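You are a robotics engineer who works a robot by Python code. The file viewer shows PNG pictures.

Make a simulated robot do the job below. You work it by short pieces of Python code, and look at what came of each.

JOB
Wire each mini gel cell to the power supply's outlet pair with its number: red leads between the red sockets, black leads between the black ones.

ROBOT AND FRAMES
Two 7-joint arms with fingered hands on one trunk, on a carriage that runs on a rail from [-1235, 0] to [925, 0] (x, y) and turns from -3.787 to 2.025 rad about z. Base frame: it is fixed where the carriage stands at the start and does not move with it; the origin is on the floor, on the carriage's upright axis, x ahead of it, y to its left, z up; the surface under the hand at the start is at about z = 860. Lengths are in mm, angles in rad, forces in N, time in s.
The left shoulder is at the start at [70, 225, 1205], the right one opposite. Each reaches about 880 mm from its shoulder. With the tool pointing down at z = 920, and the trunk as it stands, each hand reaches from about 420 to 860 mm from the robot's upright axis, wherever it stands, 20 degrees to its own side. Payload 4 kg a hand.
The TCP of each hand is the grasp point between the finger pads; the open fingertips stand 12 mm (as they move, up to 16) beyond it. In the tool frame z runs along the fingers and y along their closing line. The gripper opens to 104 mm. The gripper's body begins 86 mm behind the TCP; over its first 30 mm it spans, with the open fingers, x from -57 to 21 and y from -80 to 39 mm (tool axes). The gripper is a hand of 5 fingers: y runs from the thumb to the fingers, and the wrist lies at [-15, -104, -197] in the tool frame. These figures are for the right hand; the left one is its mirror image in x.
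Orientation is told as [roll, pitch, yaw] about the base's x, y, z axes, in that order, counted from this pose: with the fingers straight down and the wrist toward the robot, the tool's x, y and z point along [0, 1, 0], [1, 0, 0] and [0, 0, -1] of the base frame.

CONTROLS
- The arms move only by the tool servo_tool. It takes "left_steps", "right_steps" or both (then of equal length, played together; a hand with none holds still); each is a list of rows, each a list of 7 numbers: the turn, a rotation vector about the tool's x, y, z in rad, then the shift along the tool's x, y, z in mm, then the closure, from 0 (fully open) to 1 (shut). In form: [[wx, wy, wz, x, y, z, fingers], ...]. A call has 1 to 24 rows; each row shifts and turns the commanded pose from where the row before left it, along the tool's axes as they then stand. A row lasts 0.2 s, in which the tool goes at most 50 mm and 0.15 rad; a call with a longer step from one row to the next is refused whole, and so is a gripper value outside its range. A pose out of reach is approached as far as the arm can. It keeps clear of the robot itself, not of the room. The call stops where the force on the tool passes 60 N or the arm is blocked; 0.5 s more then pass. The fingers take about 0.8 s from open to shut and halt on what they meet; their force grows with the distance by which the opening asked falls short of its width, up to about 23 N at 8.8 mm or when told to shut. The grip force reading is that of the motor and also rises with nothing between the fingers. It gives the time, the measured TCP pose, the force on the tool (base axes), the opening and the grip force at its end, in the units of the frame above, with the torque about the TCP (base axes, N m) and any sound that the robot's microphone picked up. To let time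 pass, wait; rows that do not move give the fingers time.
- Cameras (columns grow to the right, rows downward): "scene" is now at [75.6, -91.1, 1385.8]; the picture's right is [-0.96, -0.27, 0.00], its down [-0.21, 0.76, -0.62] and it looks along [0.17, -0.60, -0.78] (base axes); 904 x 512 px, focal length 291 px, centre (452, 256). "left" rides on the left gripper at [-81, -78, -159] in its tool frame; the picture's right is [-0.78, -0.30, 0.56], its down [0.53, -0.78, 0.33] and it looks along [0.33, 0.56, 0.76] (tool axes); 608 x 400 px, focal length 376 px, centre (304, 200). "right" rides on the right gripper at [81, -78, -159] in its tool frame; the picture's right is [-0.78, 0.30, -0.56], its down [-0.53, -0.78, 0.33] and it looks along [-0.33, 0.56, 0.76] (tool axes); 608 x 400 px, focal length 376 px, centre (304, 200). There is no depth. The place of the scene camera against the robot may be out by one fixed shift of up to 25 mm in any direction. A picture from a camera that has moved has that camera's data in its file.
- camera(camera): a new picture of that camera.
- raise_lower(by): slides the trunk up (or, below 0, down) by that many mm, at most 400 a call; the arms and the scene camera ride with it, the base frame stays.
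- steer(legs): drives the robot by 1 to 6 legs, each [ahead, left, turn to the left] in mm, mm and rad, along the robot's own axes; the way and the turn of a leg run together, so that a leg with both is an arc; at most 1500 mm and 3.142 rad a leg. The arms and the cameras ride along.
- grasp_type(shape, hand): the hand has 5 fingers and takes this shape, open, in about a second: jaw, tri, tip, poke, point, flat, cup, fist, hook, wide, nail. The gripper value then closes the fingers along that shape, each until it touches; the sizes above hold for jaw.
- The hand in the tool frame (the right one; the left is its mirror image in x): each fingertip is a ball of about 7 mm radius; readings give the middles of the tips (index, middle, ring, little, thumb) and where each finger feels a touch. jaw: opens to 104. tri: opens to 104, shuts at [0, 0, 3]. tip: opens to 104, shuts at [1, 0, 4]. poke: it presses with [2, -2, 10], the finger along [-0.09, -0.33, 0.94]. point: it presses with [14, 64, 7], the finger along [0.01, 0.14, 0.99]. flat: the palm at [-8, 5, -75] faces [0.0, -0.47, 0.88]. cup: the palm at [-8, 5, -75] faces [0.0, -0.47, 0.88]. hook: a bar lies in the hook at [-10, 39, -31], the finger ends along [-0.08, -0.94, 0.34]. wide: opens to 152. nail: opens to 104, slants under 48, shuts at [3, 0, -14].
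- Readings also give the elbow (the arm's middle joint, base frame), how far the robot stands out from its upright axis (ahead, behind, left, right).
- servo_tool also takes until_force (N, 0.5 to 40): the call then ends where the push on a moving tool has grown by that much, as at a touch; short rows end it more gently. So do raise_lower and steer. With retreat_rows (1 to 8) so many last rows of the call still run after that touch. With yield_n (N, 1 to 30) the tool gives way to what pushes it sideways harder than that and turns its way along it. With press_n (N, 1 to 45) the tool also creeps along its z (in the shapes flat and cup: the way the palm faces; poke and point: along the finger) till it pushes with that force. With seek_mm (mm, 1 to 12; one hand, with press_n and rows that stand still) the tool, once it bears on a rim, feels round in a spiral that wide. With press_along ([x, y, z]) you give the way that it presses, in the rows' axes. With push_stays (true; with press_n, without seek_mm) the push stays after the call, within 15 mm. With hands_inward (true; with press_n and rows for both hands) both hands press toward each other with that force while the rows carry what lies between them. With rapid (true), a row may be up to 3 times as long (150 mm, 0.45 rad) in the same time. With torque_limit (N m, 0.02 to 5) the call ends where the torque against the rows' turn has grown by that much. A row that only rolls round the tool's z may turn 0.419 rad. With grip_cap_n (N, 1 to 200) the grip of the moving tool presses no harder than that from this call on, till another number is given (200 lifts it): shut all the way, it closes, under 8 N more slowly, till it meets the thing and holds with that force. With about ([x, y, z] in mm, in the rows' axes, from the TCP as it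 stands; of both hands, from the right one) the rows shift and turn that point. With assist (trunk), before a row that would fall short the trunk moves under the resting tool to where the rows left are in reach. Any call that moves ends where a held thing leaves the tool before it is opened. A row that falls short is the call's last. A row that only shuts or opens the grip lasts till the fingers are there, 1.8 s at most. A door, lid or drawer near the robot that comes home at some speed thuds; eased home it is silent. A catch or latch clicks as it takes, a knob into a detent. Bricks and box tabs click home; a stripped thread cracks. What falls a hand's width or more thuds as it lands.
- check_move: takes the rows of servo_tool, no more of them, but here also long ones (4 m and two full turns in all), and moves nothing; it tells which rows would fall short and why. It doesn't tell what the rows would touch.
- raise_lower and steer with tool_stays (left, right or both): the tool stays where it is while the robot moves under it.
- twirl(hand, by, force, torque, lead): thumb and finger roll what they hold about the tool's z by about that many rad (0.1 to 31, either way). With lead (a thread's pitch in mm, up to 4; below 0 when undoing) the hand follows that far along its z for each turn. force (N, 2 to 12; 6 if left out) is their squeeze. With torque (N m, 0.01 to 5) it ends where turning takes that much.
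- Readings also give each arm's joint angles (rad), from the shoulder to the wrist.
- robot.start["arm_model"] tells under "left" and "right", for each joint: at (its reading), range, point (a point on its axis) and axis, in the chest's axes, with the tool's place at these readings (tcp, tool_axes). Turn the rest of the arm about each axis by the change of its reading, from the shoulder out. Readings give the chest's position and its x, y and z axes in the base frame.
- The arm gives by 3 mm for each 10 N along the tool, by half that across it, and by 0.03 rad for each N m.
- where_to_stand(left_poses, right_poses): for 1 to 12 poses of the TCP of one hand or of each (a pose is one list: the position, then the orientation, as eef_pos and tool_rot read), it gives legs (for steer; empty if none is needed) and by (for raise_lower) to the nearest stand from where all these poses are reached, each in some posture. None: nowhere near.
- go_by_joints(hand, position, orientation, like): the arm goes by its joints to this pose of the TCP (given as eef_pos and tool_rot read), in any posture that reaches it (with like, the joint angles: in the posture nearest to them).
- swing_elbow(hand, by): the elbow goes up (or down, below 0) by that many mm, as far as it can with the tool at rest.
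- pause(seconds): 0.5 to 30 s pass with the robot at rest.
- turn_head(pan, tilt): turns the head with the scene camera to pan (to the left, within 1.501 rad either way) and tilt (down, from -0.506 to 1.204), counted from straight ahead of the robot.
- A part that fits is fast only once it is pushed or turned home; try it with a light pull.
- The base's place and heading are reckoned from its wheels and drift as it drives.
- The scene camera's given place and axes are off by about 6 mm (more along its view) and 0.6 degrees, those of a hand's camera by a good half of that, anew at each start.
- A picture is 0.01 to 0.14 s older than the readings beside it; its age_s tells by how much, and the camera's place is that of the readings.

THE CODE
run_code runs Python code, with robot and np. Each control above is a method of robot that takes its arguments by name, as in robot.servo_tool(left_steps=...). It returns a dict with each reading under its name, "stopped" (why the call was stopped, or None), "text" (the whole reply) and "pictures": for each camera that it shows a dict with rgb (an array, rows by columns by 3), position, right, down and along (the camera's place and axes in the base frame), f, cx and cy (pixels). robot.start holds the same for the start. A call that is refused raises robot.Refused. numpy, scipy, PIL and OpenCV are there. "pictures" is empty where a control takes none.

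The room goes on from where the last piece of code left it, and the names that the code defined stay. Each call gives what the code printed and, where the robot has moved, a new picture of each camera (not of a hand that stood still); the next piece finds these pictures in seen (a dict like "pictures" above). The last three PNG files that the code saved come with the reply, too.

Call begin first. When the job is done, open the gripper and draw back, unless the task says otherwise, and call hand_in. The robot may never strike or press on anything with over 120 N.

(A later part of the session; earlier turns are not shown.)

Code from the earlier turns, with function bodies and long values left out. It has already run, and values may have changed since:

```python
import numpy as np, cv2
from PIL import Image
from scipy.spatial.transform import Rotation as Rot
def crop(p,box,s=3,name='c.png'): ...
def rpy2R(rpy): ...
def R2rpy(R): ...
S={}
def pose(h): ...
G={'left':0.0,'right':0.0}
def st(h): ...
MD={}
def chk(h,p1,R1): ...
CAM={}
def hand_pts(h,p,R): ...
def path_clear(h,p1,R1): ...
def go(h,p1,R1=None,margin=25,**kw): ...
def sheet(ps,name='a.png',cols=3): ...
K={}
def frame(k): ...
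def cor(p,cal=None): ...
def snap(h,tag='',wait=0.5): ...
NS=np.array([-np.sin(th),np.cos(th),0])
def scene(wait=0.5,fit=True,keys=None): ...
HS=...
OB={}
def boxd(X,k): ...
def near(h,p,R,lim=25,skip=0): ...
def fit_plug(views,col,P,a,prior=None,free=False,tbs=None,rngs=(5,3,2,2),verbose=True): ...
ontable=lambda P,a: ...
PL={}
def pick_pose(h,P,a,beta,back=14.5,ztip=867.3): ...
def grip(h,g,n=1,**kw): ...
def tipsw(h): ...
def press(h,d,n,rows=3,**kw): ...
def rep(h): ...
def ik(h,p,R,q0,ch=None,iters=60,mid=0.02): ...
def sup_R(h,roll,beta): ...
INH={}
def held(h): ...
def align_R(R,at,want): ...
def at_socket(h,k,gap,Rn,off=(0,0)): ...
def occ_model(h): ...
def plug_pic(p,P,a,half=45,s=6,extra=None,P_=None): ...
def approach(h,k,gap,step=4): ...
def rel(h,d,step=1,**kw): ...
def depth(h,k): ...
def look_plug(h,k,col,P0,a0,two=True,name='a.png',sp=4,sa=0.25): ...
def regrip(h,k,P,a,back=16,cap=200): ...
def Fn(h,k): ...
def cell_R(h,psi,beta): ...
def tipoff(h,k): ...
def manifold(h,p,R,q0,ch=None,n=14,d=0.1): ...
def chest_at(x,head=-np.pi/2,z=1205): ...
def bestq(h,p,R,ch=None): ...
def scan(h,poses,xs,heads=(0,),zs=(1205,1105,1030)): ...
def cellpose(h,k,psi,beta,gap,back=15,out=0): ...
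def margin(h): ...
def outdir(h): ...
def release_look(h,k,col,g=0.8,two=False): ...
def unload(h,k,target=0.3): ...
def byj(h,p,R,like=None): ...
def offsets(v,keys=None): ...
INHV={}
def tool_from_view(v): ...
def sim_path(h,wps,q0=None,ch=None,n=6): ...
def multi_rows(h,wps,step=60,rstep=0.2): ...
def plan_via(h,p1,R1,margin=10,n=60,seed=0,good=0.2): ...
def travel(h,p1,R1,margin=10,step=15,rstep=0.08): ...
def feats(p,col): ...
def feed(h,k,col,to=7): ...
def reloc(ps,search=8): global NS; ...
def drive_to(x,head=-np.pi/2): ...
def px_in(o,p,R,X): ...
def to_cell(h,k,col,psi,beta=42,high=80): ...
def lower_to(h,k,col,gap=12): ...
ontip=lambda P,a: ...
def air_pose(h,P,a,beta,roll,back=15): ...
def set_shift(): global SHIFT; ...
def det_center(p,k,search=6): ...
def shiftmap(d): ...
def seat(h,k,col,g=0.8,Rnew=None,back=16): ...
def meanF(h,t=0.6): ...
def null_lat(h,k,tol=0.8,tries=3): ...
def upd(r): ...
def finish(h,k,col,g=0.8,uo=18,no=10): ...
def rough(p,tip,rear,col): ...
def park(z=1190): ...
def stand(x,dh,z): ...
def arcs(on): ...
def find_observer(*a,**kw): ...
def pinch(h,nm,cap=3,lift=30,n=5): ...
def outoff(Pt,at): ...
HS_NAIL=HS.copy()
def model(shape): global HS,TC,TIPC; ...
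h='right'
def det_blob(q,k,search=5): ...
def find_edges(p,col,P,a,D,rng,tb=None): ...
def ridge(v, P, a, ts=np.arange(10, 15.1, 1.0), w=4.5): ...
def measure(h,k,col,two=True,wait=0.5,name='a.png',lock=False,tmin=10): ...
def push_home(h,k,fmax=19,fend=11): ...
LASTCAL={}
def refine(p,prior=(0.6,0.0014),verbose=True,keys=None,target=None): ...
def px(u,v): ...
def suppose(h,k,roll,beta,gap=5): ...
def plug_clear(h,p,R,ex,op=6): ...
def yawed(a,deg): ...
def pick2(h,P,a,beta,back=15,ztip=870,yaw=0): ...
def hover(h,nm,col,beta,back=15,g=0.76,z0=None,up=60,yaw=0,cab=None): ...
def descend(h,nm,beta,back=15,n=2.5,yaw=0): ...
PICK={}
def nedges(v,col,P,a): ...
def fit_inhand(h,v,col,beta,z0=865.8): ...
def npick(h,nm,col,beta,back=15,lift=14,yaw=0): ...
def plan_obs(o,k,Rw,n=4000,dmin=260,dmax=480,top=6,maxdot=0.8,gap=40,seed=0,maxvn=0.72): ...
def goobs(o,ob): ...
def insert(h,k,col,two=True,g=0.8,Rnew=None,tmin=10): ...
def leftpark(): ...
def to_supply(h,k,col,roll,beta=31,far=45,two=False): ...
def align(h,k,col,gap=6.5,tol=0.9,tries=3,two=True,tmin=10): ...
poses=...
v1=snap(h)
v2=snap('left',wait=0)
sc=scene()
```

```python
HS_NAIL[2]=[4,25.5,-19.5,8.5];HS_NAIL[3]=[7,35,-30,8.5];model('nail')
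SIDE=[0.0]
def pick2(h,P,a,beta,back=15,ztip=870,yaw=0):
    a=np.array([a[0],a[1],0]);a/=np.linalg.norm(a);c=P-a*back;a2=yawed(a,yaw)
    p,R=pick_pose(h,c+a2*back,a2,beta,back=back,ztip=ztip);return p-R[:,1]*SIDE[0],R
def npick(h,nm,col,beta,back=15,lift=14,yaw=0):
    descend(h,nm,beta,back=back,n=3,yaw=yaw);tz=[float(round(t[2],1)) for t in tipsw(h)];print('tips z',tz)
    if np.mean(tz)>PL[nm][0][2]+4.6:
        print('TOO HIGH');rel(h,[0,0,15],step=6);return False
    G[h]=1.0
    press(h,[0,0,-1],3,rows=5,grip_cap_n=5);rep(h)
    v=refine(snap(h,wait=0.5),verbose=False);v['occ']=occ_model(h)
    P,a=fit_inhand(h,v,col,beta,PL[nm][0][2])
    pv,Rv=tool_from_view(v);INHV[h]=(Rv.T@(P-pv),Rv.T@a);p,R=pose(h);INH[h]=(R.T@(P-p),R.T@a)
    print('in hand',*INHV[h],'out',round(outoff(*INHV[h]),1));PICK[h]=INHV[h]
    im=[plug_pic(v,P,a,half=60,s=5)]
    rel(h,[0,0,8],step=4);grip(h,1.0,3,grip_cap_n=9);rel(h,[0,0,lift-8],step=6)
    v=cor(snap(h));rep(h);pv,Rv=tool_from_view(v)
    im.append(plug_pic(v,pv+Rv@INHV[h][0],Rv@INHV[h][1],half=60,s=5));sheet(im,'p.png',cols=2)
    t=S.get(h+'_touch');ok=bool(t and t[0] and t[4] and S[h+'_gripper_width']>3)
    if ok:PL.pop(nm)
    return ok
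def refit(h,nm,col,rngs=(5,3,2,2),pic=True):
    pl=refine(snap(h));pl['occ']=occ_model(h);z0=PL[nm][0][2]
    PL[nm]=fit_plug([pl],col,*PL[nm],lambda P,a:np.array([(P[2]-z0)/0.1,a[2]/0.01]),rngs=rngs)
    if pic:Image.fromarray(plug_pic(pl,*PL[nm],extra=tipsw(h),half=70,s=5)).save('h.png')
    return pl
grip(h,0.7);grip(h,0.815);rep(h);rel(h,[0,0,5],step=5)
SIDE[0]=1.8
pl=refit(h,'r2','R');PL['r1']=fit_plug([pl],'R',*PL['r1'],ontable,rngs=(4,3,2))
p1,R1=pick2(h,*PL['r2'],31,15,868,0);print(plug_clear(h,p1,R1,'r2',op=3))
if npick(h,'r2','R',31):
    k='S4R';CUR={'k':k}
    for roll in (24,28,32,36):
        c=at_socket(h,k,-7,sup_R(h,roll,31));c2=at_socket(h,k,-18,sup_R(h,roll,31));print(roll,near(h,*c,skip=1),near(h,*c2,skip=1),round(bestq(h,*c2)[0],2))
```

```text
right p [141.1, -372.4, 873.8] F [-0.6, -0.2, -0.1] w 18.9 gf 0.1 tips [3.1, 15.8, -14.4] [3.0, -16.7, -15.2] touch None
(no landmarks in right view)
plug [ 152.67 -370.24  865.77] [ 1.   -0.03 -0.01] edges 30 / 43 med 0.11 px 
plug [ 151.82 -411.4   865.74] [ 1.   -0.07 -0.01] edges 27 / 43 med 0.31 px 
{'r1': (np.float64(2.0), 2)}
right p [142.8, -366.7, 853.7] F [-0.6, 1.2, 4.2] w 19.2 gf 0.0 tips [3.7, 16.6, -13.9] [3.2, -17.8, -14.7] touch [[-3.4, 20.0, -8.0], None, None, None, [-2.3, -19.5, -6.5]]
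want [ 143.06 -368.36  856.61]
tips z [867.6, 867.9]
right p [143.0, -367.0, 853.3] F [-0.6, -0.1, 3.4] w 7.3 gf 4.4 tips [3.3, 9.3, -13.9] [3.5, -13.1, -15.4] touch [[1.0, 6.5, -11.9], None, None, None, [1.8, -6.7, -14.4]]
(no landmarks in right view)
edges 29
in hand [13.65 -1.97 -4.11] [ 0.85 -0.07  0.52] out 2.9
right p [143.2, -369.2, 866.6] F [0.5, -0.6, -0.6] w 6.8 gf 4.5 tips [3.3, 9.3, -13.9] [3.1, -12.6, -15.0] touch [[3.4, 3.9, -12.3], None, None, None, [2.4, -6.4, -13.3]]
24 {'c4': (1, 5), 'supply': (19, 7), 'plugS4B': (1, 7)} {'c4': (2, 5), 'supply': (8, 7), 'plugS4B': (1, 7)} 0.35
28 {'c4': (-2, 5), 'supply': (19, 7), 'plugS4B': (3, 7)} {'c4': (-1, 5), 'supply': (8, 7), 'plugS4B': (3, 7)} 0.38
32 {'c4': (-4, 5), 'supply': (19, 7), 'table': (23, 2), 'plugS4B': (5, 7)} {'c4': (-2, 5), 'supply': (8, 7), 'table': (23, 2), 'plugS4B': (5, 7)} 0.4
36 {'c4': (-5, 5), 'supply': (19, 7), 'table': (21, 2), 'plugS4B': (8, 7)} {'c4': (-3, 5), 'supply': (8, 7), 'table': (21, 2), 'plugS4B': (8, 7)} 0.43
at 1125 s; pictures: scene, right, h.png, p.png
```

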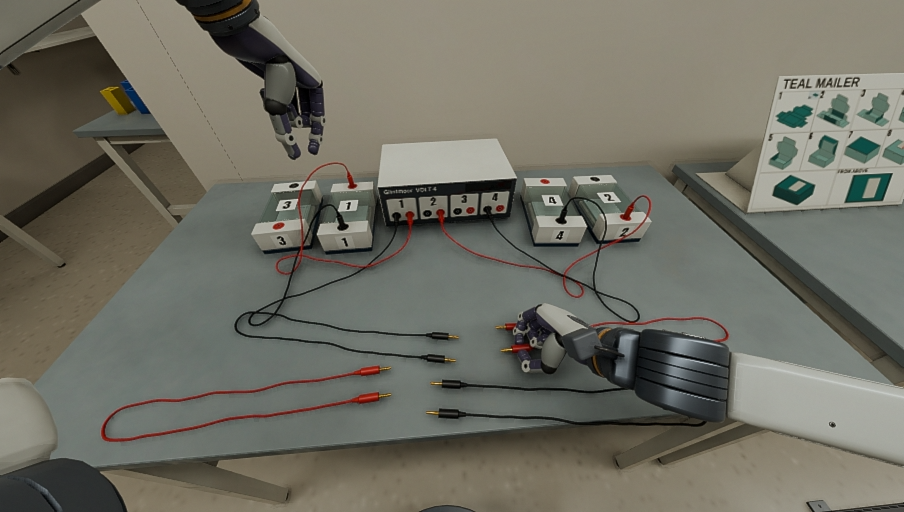

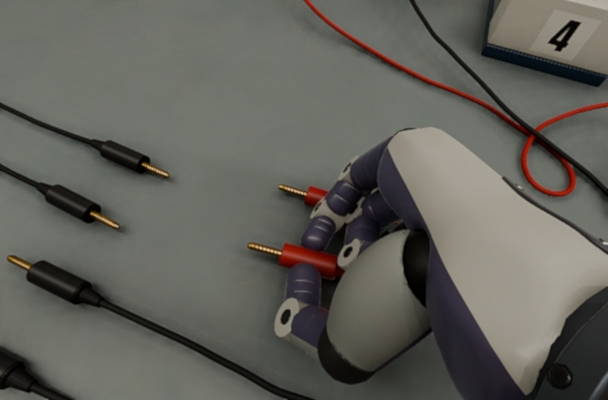

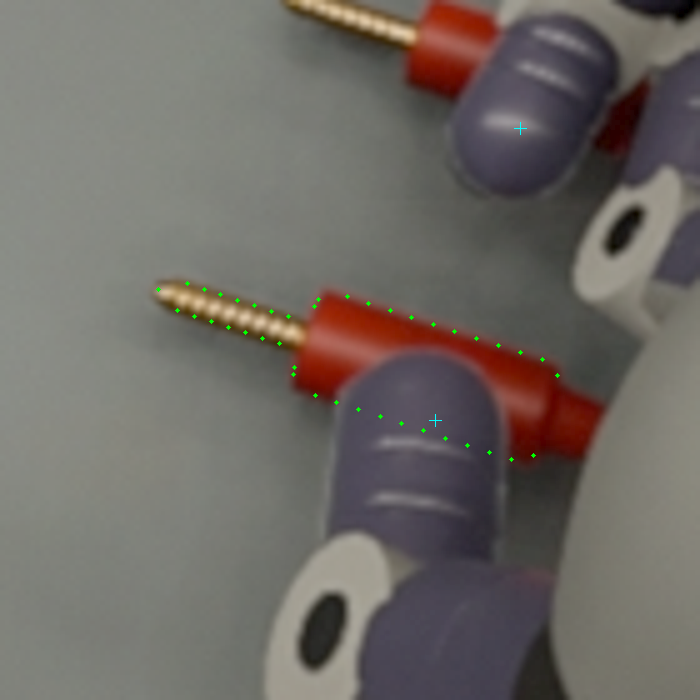

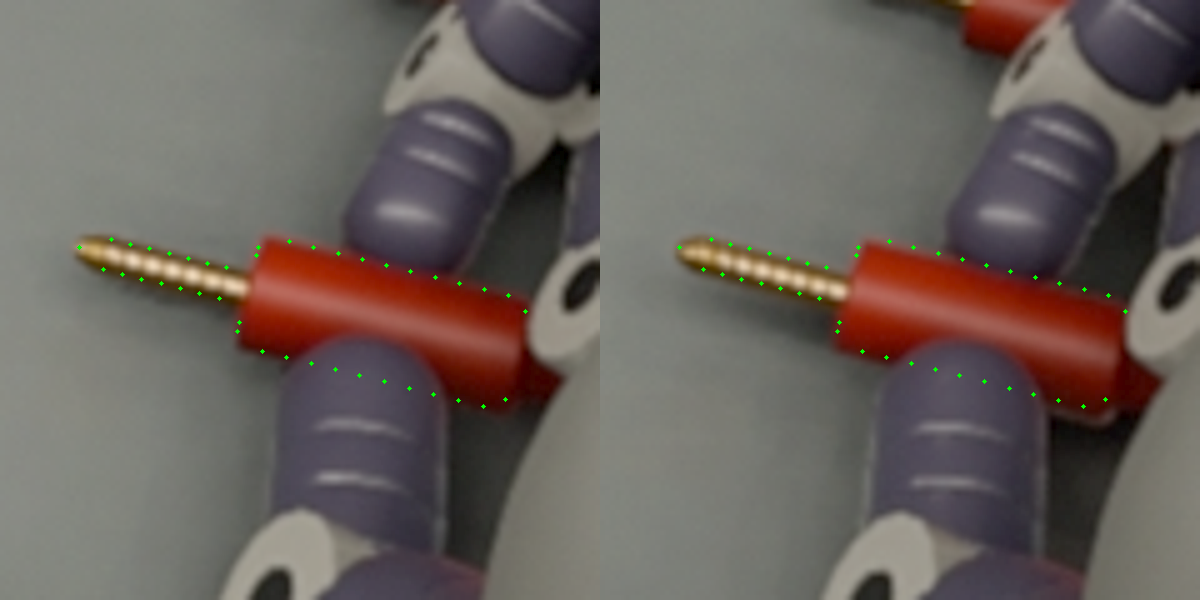

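```python
k='C4R';CUR={'k':k}
for psi in (18,25,32,40):
    c=at_socket(h,k,-7,cell_R(h,psi,31));c2=cellpose(h,k,psi,36,0);b=bestq(h,*c);b2=bestq(h,*c2)
    arcs(True);n1=near(h,*c,skip=2);arcs(False)
    print(psi,n1,round(b[0],2),b[1],round(b2[0],2),'cam',c[0]+c[1]@CAM[h][0])
print(MD[h]['rng'].T)
for x,dh in ((290,-0.25),(290,-0.15),(250,-0.2),(250,-0.1)):
    scan(h,[at_socket(h,k,-7,cell_R(h,25,31)),at_socket(h,k,-7,cell_R(h,32,31)),at_socket(h,k,45,cell_R(h,32,31)),pick_pose(h,*PL['r1'],31)],[x],heads=(dh,),zs=(1130,))
```

```text
18 {'c4': (19, 7), 'supply': (14, 26), 'arcC4B': (6, 27)} 0.23 [ 1.61 -0.18 -2.15  0.58 -2.35  0.78 -2.71] 0.05 cam [ 115.61 -652.66  949.48]
25 {'c4': (19, 7), 'supply': (15, 6), 'arcC4B': (-2, 28)} 0.31 [ 1.65 -0.1  -2.18  0.72 -2.4   0.68 -2.67] 0.08 cam [  99.32 -637.4   949.48]
32 {'c4': (19, 7), 'supply': (15, 6), 'arcC4B': (-8, 28)} 0.36 [ 1.68 -0.03 -2.21  0.81 -2.45  0.57 -2.64] 0.06 cam [  81.29 -624.25  949.48]
40 {'c4': (11, 30), 'supply': (15, 6), 'arcC4B': (-9, 28)} 0.35 [ 1.7   0.03 -2.22  0.87 -2.52  0.42 -2.64] 0.02 cam [  58.9  -612.04  949.48]
[[-1.15 -0.4  -2.57  0.03 -2.86 -2.01 -3.  ]
 [ 2.97  2.57  2.57  2.51  2.86  2.01  3.  ]]
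   z 1130 dh -0.25 [' 0.36  0.30  0.36  0.22']
   z 1130 dh -0.15 [' 0.31  0.23  0.36  0.15']
   z 1130 dh -0.2 [' 0.37  0.30  0.37  0.19']
   z 1130 dh -0.1 [' 0.31  0.24  0.35  0.11']
at 1125 s; pictures: none, as the robot has not moved
```

```python
rel(h,[0,-10,70],step=10)
p1,R1=at_socket(h,k,55,cell_R(h,27,31))
arcs(True)
try:
    r=travel(h,np.array([70,-590,p1[2]]),R1,margin=20,step=14,rstep=0.06);rep(h);print(margin(h))
    if r is not None:
        print(path_clear(h,p1,R1));r=go(h,p1,R1,margin=15,step=14);rep(h);print(margin(h))
finally:arcs(False)
measure(h,k,'R',two=False,name='c.png')
obs=plan_obs('left',k,pose(h)[1],maxdot=0.85,dmax=520)
```

```text
path score 0.25 via [(array([  91.96, -571.43,  974.34]), array([-0.1 , -0.03, -1.44]))]
right p [69.9, -588.4, 1005.5] F [-0.3, -0.4, -0.5] w 6.5 gf 4.1 tips [3.3, 9.3, -13.9] [3.1, -12.6, -15.0] touch [[2.7, 3.8, -13.2], None, None, None, [2.0, -6.7, -13.0]]
(np.float64(0.31), 5, np.float64(1.337))
(11, 'arcC4B', 7, np.float64(0.46))
NOT MOVED, clearance (11, 'arcC4B', 7, np.float64(0.46))
right p [69.9, -588.4, 1005.5] F [-0.3, -0.4, -0.5] w 6.5 gf 4.1 tips [3.3, 9.3, -13.9] [3.1, -12.6, -15.0] touch [[2.7, 3.8, -13.2], None, None, None, [2.0, -6.7, -13.0]]
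(np.float64(0.31), 5, np.float64(1.337))
plug [  79.87 -583.12  994.51] [ 0.11 -0.03 -0.99] edges 26 / 45 med 0.21 px 
in hand [13.57 -1.65 -4.44] [ 0.89 -0.    0.45] | tip off [ 99.02 194.57] gap 56.8 tilt deg [ 6.17 -1.73]
[ 4000  1431   786     0     0 37335]
0 437 [ -60.82 -694.97 1084.05] [ 1.1  -0.03 -2.72] v [ 0.14 -0.87 -0.47] vis 5.6 [535. 261.] [ 1.89 -0.26 -2.05  0.83 -2.22  1.   -2.84] 0.15 every row is in reach (21, 'other')
1 511 [ 150.36 -710.9  1094.12] [0.42 1.34 0.27] v [-0.73  0.11 -0.67] vis 1.3 [461. 146.] [ 1.76  0.5  -1.62  0.83 -0.83  1.4  -0.99] 0.61 every row is in reach (79, 'supply')
2 517 [ 157.38 -678.98 1101.05] [ 0.23  1.36 -0.06] v [-0.71  0.06 -0.7 ] vis 2.0 [497.  97.] [ 1.78  0.55 -1.62  0.94 -0.8   1.43 -1.09] 0.58 every row is in reach (85, 'supply')
3 531 [ 174.26 -689.96 1103.51] [-0.89  1.41 -1.33] v [-0.73  0.09 -0.68] vis 1.1 [452.  68.] [ 1.73  0.57 -1.58  0.85 -0.74  1.44 -1.42] 0.56 every row is in reach (85, 'supply')
4 531 [ 178.91 -767.66 1052.69] [-0.44  1.1  -0.37] v [-0.74  0.1  -0.66] vis 1.6 [408. 296.] [ 1.76  0.55 -1.65  0.98 -1.23  1.2  -0.84] 0.81 every row is in reach (51, 'supply')
5 533 [ 201.01 -714.27 1080.23] [0.26 1.17 0.02] v [-0.74  0.13 -0.66] vis 0.9 [531. 206.] [ 1.8   0.48 -1.67  0.71 -0.91  1.61 -1.12] 0.4 every row is in reach (74, 'supply')
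at 1138 s; pictures: scene, right, c.png
```

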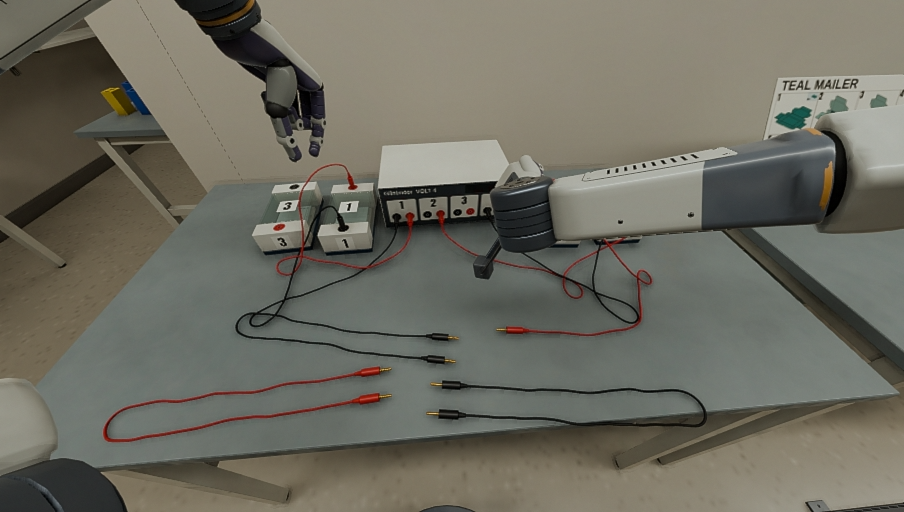

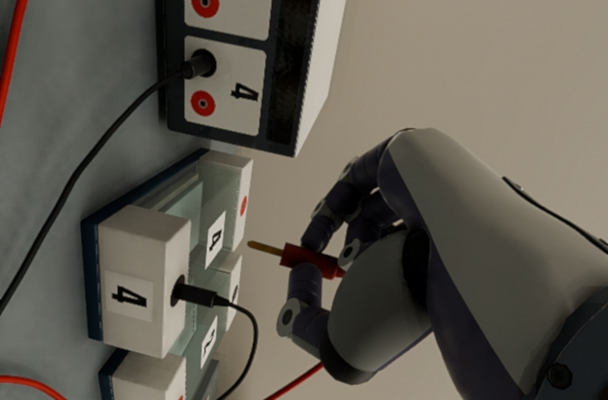

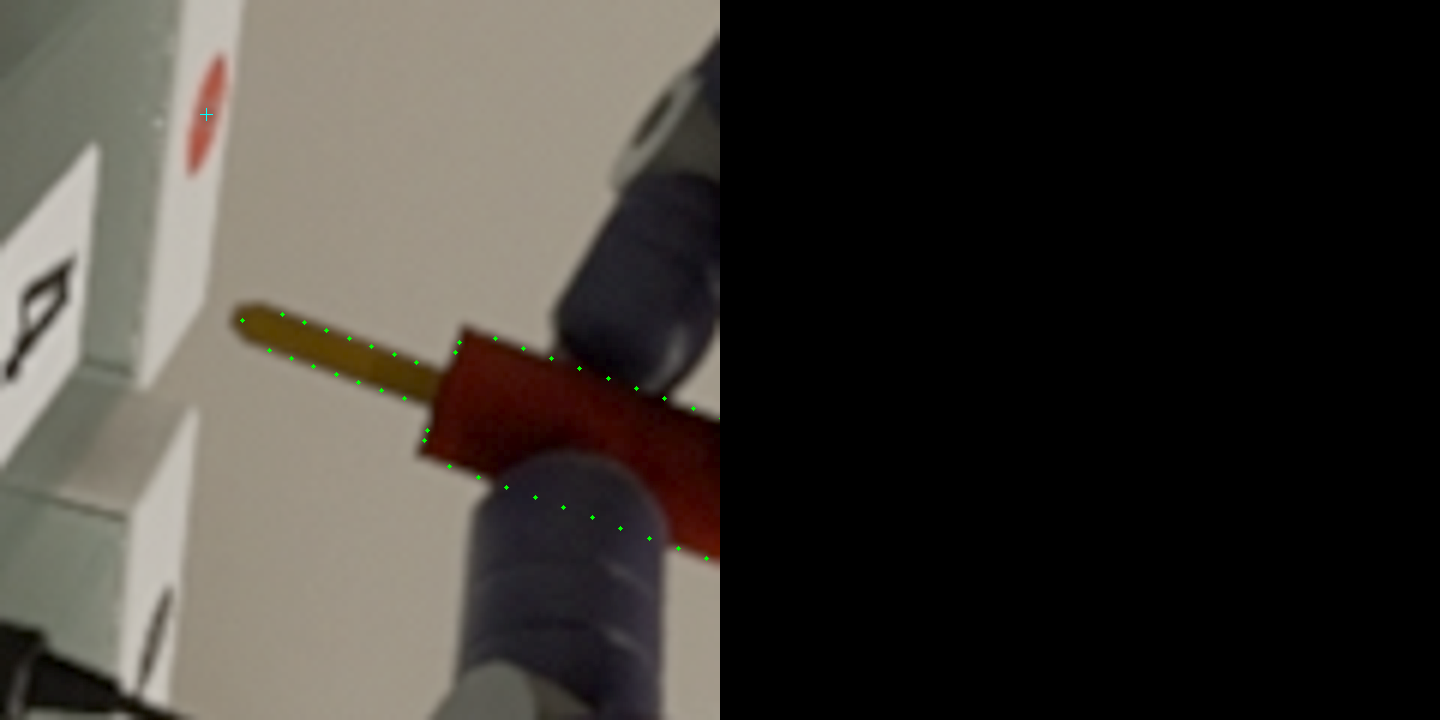

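```python
r=go(h,p1,R1,margin=15,step=14);rep(h);print(margin(h))
measure(h,k,'R',two=False,name='b.png')
p1,R1=at_socket(h,k,22,pose(h)[1]);print(near(h,p1,R1,skip=2));go(h,p1,R1,margin=8,step=6)
obs=plan_obs('left',k,pose(h)[1],maxdot=0.88,dmax=480,maxvn=0.66,seed=1)
```

```text
right p [-28.2, -786.2, 1003.7] F [0.5, -0.1, -0.6] w 6.4 gf 4.1 tips [3.3, 9.3, -13.9] [3.1, -12.6, -15.0] touch [[2.9, 4.4, -12.7], None, None, None, [2.4, -8.6, -12.8]]
(np.float64(0.14), 7, np.float64(0.723))
plug [ -17.98 -780.26  995.11] [ 0.13 -0.02 -0.99] edges 30 / 45 med 0.27 px 
in hand [13.57 -1.73 -4.39] [ 0.9  -0.    0.43] | tip off [ 1.53 -2.36] gap 57.5 tilt deg [ 7.33 -1.06]
{'supply': (17, 6)}
[ 4000  1344   515     0     0 36666]
0 458 [ -75.59 -645.31 1050.6 ] [ 1.33 -0.2  -2.86] v [ 0.13 -0.97 -0.2 ] vis 15.8 [540. 316.] [ 1.91 -0.25 -2.19  1.16 -2.64  1.13 -2.36] 0.15 left hand would fall s (-60, 'other')
1 488 [ 144.04 -744.72 1059.41] [-0.82  1.35 -1.04] v [-0.75  0.16 -0.64] vis 0.8 [405. 176.] [ 1.68  0.49 -1.57  0.77 -0.87  1.26 -1.3 ] 0.73 every row is in reach (44, 'supply')
2 491 [ 127.61 -716.27 1109.21] [1.52 1.4  1.37] v [-0.75  0.14 -0.64] vis 0.9 [430.  85.] [ 1.72  0.46 -1.57  0.73 -0.66  1.39 -1.03] 0.62 every row is in reach (51, 'other')
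3 492 [ 159.11 -689.79 1070.61] [-1.32  1.33 -1.79] v [-0.76  0.09 -0.65] vis 1.8 [433.  71.] [ 1.66  0.58 -1.55  0.91 -0.73  1.32 -1.53] 0.69 every row is in reach (49, 'other')
4 500 [ -66.62 -629.41 1068.73] [ 1.01 -0.24 -2.66] v [ 0.16 -0.92 -0.36] vis 8.8 [474. 304.] [ 1.96 -0.22 -2.04  1.14 -2.36  1.17 -2.38] 0.18 left hand would fall s (-42, 'other')
5 541 [ 148.79 -749.22 1125.67] [1.37 1.55 1.33] v [-0.75  0.14 -0.64] vis 0.8 [366. 124.] [ 1.75  0.53 -1.56  0.79 -0.75  1.25 -1.03] 0.76 every row is in reach (85, 'other')
at 1150 s; pictures: scene, right, b.png
```

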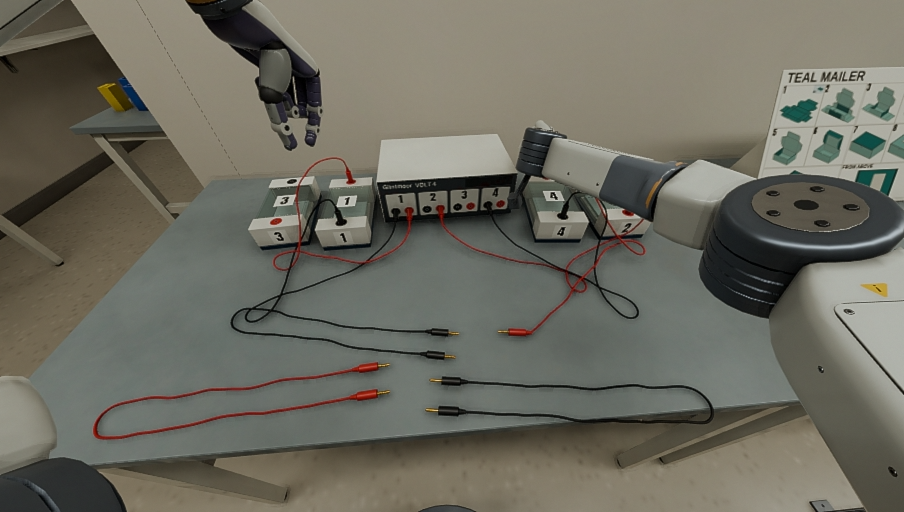

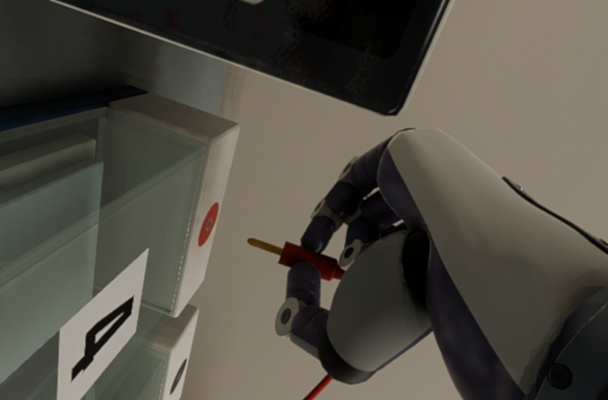

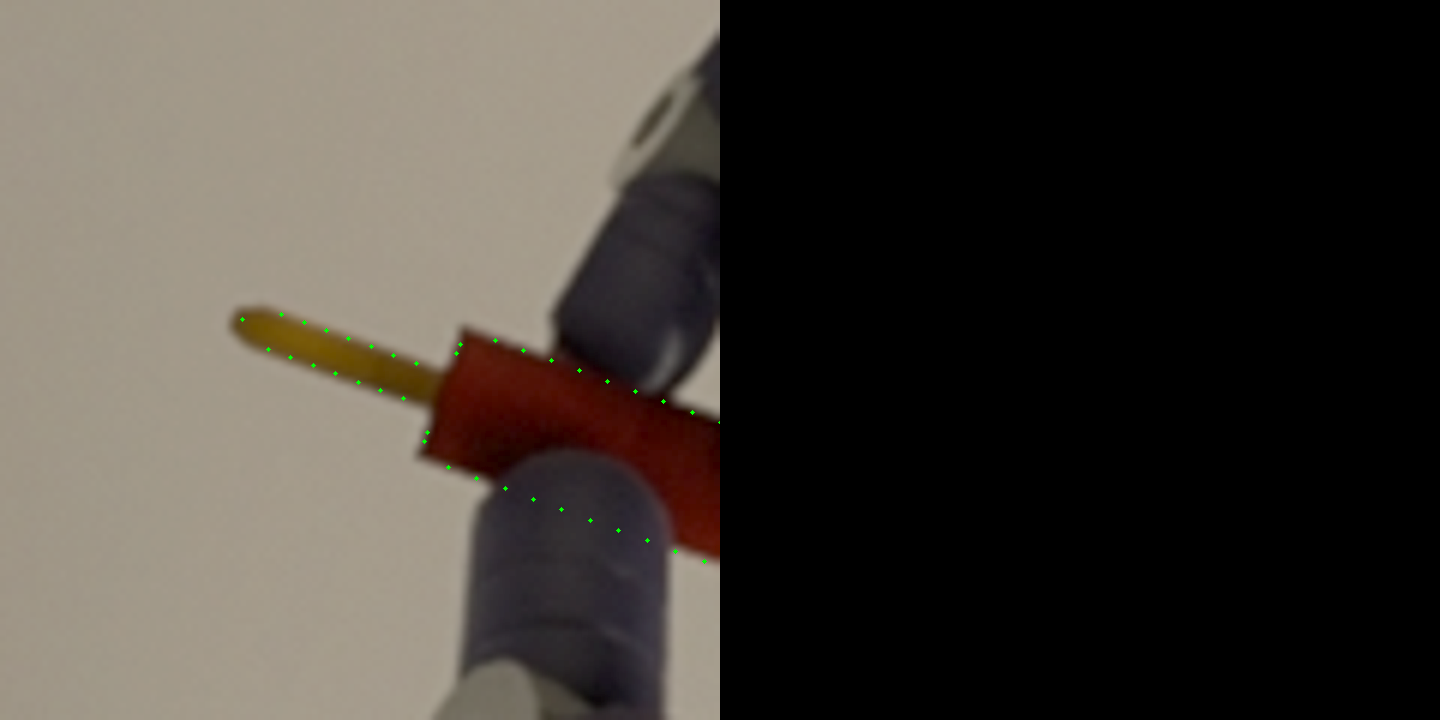

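```python
goobs('left',obs[3]);print(margin(h))
p1,R1=at_socket(h,k,13,pose(h)[1]);print(near(h,p1,R1,skip=2));go(h,p1,R1,margin=8,step=4)
measure(h,k,'R',lock=True);rep(h);st(h)
```

```text
left [160.7, -689.4, 1067.7] [-1.326, 1.33, -1.793] F [0.1, -0.2, 0.6] w 22.8 gf 0.1 q [1.66, 0.586, -1.573, 0.913, -0.712, 1.314, -1.539] elb [535.2, -480.5, 1147.0]
(np.float64(0.09), 7, np.float64(0.799))
{'supply': (12, 6)}
(no landmarks in right view)
plug [ -18.35 -778.    948.77] [ 0.  0. -1.] edges 33 / 45 med 0.23 px 
(no landmarks in left view)
  observer: shift px 3.06 sd 0.26 contrast 44 gain 1.07 -> depth 2.86
in hand [13.54 -1.79 -4.29] [ 0.9  -0.01  0.43] | tip off [-2.87 -1.94] gap 10.7 tilt deg [0.01 0.26]
right p [-26.6, -786.3, 960.1] F [0.6, -0.3, -0.1] w 6.4 gf 3.8 tips [3.3, 9.3, -13.9] [3.1, -12.6, -15.0] touch [[3.2, 4.6, -12.9], None, None, None, [1.5, -7.5, -13.4]]
right [-26.6, -786.3, 960.1] [-1.126, -0.002, -1.097] F [0.6, -0.3, -0.1] w 6.4 gf 3.8 q [1.585, -0.061, -1.908, 0.726, -2.592, 0.778, -2.909] elb [-26.7, -317.3, 1121.4]
at 1155 s; pictures: scene, right, left, a.png
```

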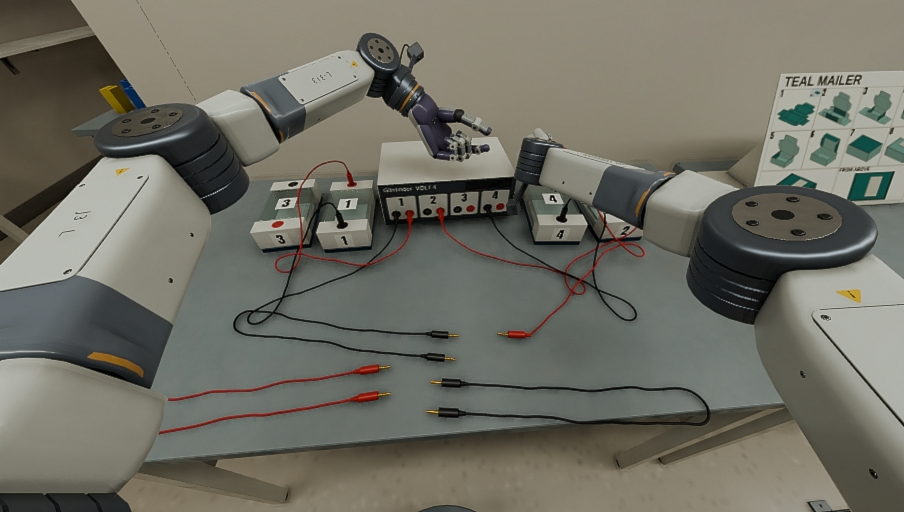

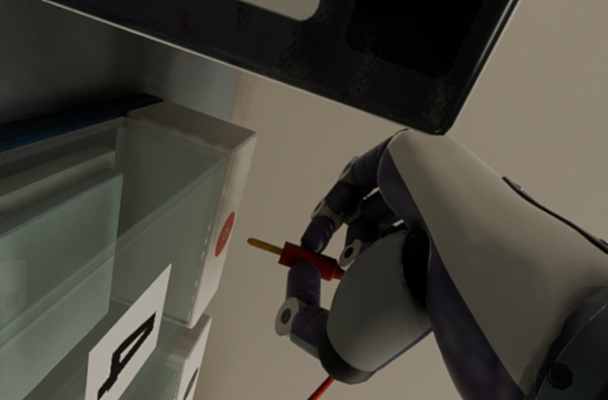

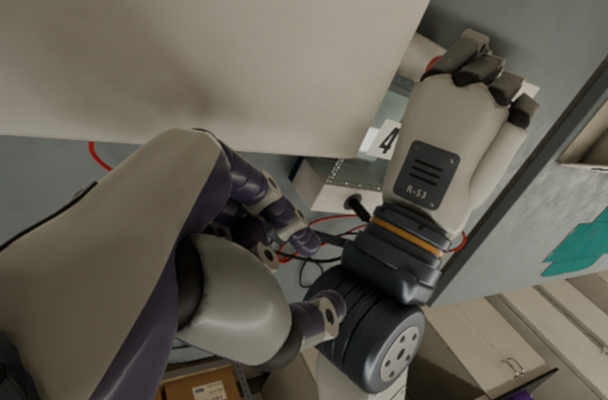

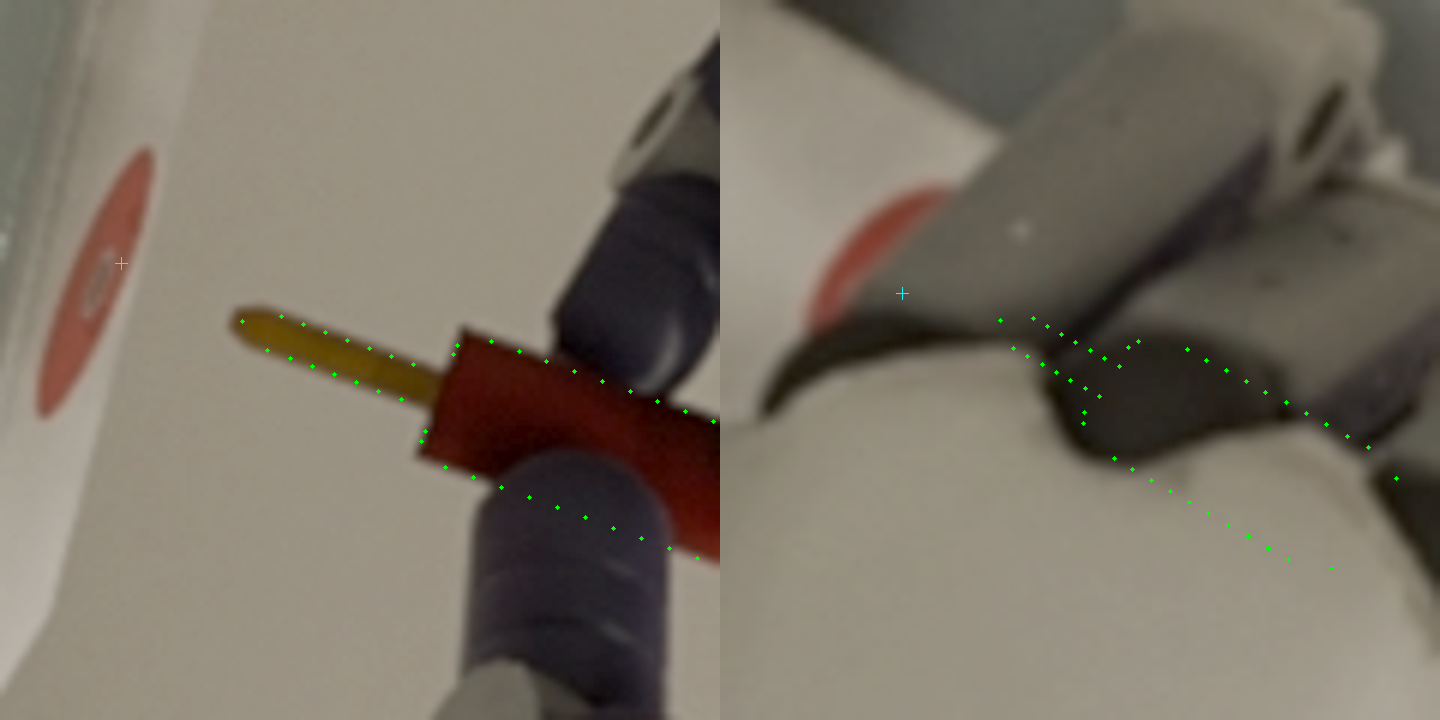

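```python
_db=det_blob
def det_blob(q,k,search=8):return _db(q,k,search)
measure(h,k,'R',lock=True,two=False)
def focus_obs(o,k,azs,els,Ds,n=6000,clr=25,gap=35,seed=0,top=6):
    h='left' if o=='right' else 'right';rng=np.random.default_rng(seed);c,Rc=CAM[o];nn=frame(k)[2]
    W=[at_socket(h,k,g,pose(h)[1]) for g in (6,-18,35)];Y=np.concatenate([hand_pts(h,*pr) for pr in W]);Yr=np.tile(HS[:,3],3)
    T=K[k]+nn*8;q0=np.array(S[o+'_joint angles']);cand=[];Rn=rpy2R([0,0,-np.pi/2]);arcs(True)
    try:
      for i in range(n):
        az,el,D=np.radians(rng.uniform(*azs)),np.radians(rng.uniform(*els)),rng.uniform(*Ds)
        v=-np.array([np.cos(az)*np.cos(el),np.sin(az)*np.cos(el),np.sin(el)])
        if min(boxd(T-np.linspace(15,250,30)[:,None]*v,b).min() for b in OB if not b.startswith('arc'))<3:continue
        px=np.array([rng.uniform(45,330),rng.uniform(40,340)])
        if px[0]>240 and px[1]>110:continue
        if o=='left':px[0]=608-px[0]
        d=Rc@np.array([(px[0]-304)/375.7,(px[1]-200)/375.7,1]);d/=np.linalg.norm(d)
        R=Rot.from_rotvec(v*rng.uniform(-np.pi,np.pi)).as_matrix()@Rot.align_vectors([v],[d])[0].as_matrix()
        if Rot.from_matrix(Rn.T@R).magnitude()>2.4:continue
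        p=T-v*D-R@c;X=hand_pts(o,p,R)
        if min((boxd(X,b)-HS[:,3]).min() for b in OB)<clr:continue
        if (np.linalg.norm(X[:,None]-Y[None],axis=2)-HS[:,3][:,None]-Yr[None]).min()<gap:continue
        cand.append((np.degrees(el)*10+D*0.5,p,R,v,px,np.degrees([az,el]),D))
    finally:arcs(False)
    cand.sort(key=lambda x:x[0]);out=[]
    for sc,p,R,v,px,ae,D in cand[:400]:
        q,err,mar,pts=ik(o,p,R,q0,iters=30)
        if err<0.003 and mar>0.12 and pts[3:5,2].min()>1020:
            out.append((sc,p,R,v,px,q,mar));print(len(out)-1,p,R2rpy(R),ae.round(),round(D),px.round(),q,round(mar,2),chk(o,p,R)[:22].strip(),path_clear(o,p,R)[:2])
        if len(out)>=top:break
    print(len(cand));return out
obs=focus_obs('left',k,(-45,-15),(22,31),(260,430))
```

```text
plug [ -16.66 -779.37  950.17] [ 0.  0. -1.] edges 32 / 45 med 0.26 px 
in hand [13.53 -1.78 -4.29] [ 0.9  -0.01  0.43] | tip off [ 0.55 -1.06] gap 12.4 tilt deg [0.01 0.27]
0 [ 153.66 -773.67 1073.71] [1.7  1.21 1.74] [-15.  28.] 393 [392. 152.] [ 1.64  0.37 -1.55  0.4  -0.59  1.44 -0.97] 0.37 every row is in reach (44, 'supply')
1 [ 127.69 -778.61 1103.63] [2.74 1.23 2.7 ] [-17.  30.] 379 [315.  78.] [ 1.57  0.38 -1.42  0.45 -0.49  1.28 -1.26] 0.42 every row is in reach (49, 'supply')
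21
at 1155 s; pictures: scene, a.png
```

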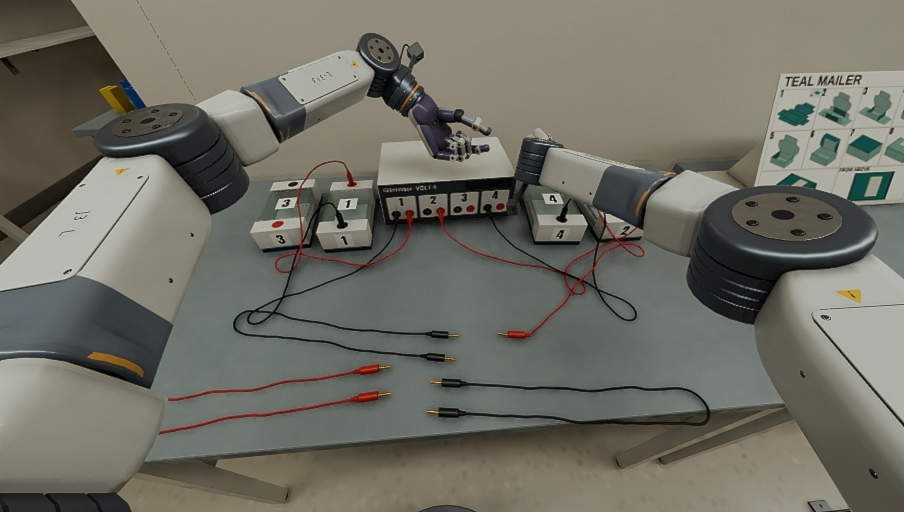

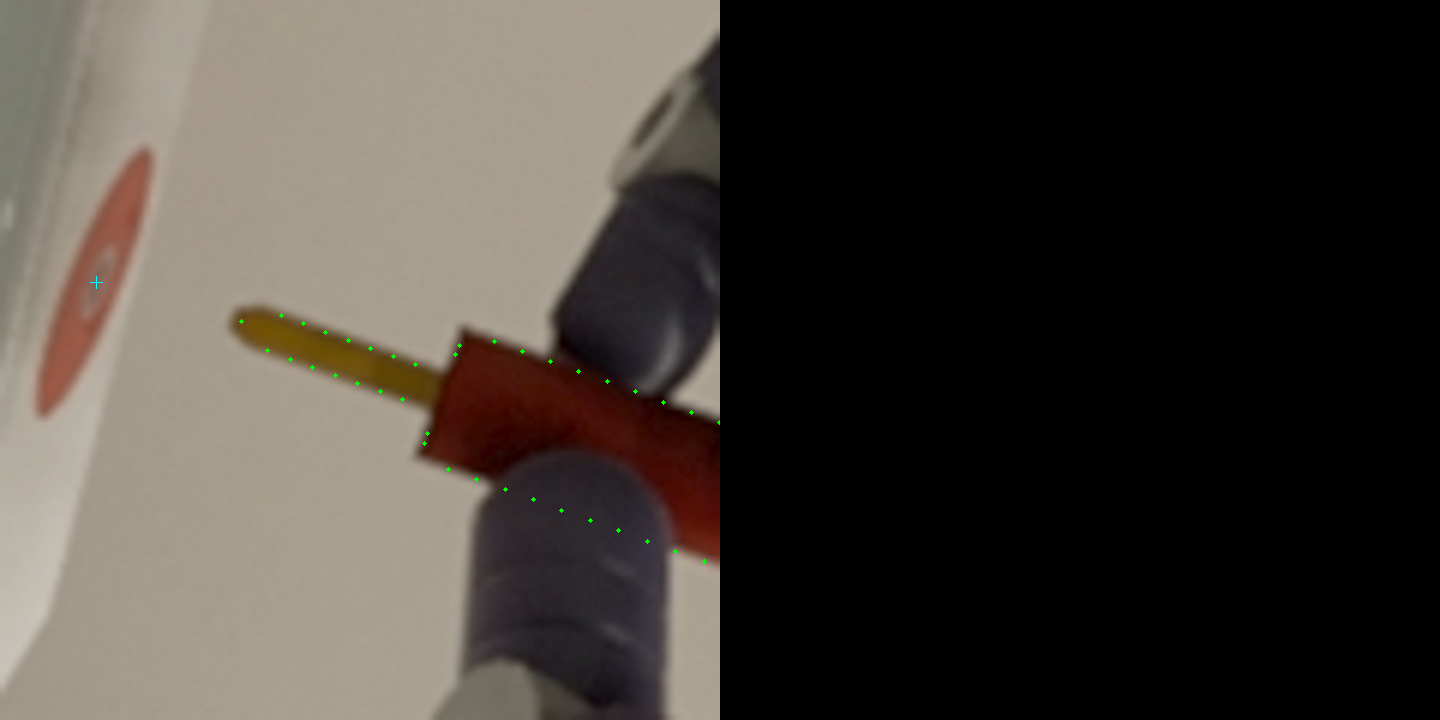

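```python
print(align(h,k,'R',two=False),margin(h),near(h,*pose(h),skip=2))
print(feed(h,k,'R'));rep(h);print(margin(h),near(h,*pose(h),skip=2))
```

```text
plug [ -18.16 -779.34  944.75] [ 0.  0. -1.] edges 28 / 45 med 0.27 px 
in hand [13.24 -1.67 -4.07] [ 0.9  -0.01  0.43] | tip off [-0.95 -1.04] gap 7.0 tilt deg [0.01 0.2 ]
plug [ -17.5  -779.19  944.58] [-0.  0. -1.] edges 27 / 45 med 0.29 px 
in hand [13.15 -1.54 -3.86] [ 0.9  -0.01  0.43] | tip off [-0.29 -0.92] gap 6.8 tilt deg [-0.03  0.11]
plug [ -17.34 -778.33  944.37] [-0.  0. -1.] edges 28 / 45 med 0.19 px 
in hand [13.12 -1.45 -3.71] [ 0.9  -0.01  0.43] | tip off [-0.15 -0.04] gap 6.6 tilt deg [-0.07  0.19]
True (np.float64(0.11), 7, np.float64(0.789)) {'supply': (11, 6)}
STOP stopped in row 4 (right hand): the force on the tool changed by as much as was asked; the commanded pose now lies on the row's line, as far along as the tool got
  by pose: tip off [1.9  1.19] depth -0.9 Fn 0.9
(no landmarks in right view, last correction kept)
plug [ -17.94 -777.9   937.09] [-0.01  0.01 -1.  ] edges 24 / 45 med 0.18 px 
shoulder gap 17.3 tilt deg [-0.72  0.42]
None
right p [-24.8, -782.2, 948.5] F [0.1, -0.2, 2.0] w 6.2 gf 4.2 tips [3.3, 9.3, -13.9] [3.1, -12.6, -15.0] touch [[3.1, 4.3, -12.4], None, None, None, [1.6, -6.8, -12.5]]
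(np.float64(0.13), 7, np.float64(0.784)) {'supply': (8, 24)}
at 1162 s; pictures: scene, right, a.png, b.png
```

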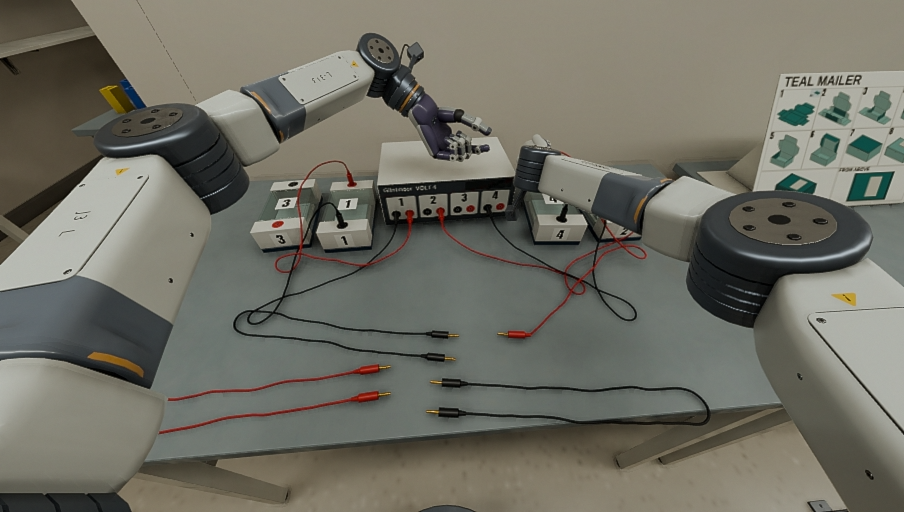

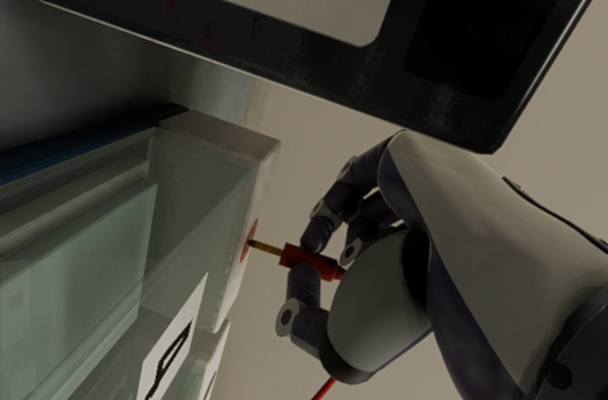

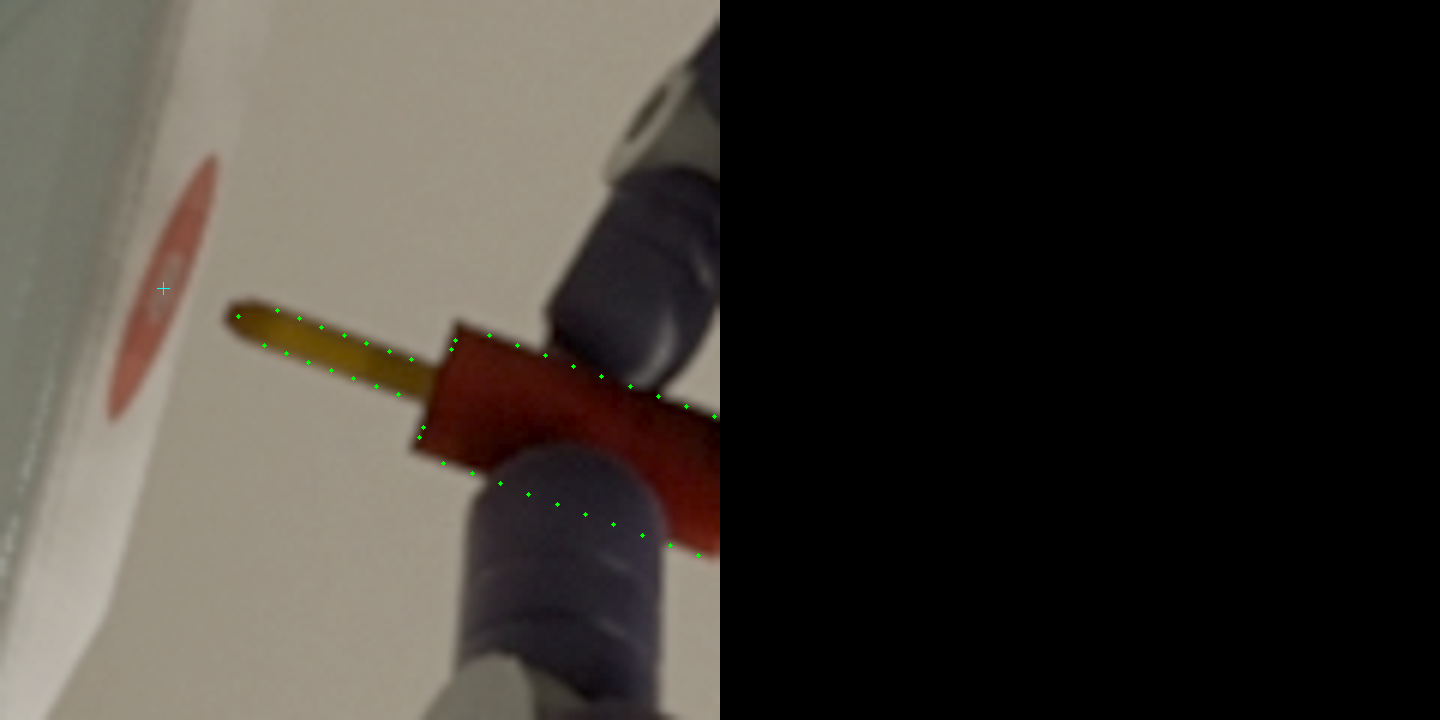

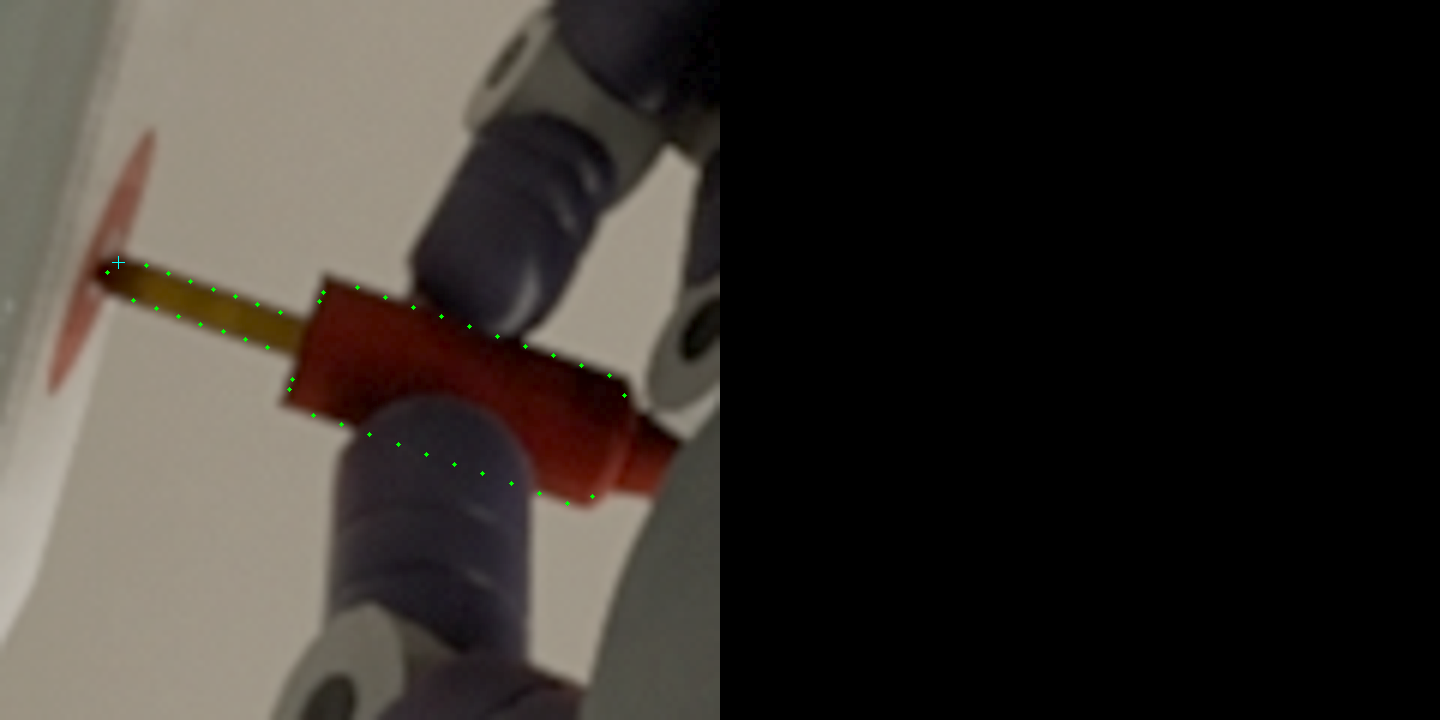

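```python
r=upd(robot.pause(seconds=1.0));print([ (q,S[q]) for q in S if 'right' in q and ('torque' in q or 'force' in q)])
va=snap(h,wait=0)
rel(h,[0,0,5],step=1.5)
r=upd(robot.pause(seconds=1.0));print([ (q,S[q]) for q in S if 'right' in q and ('torque' in q or 'force' in q)])
measure(h,k,'R',lock=True,two=False)
crop(va,(215,205,295,285),10,'c.png')
```

```text
[('right_wrist_force', [-0.5, 0.1, 1.0]), ('right_ft_torque', [0.05, -0.03, 0.01]), ('right_finger_force', 4.0), ('right_mean force', [-0.08, 0.29, 1.51])]
[('right_wrist_force', [0.4, 0.5, 0.2]), ('right_ft_torque', [-0.02, 0.0, 0.0]), ('right_finger_force', 3.5), ('right_mean force', [-0.17, -0.2, -0.13])]
plug [ -17.18 -777.43  942.34] [ 0. -0. -1.] edges 30 / 45 med 0.18 px 
in hand [13.25 -1.59 -3.25] [0.9  0.   0.43] | tip off [0.11 0.74] gap 4.5 tilt deg [ 0.23 -0.21]
at 1165 s; pictures: scene, right, a.png, c.png
```

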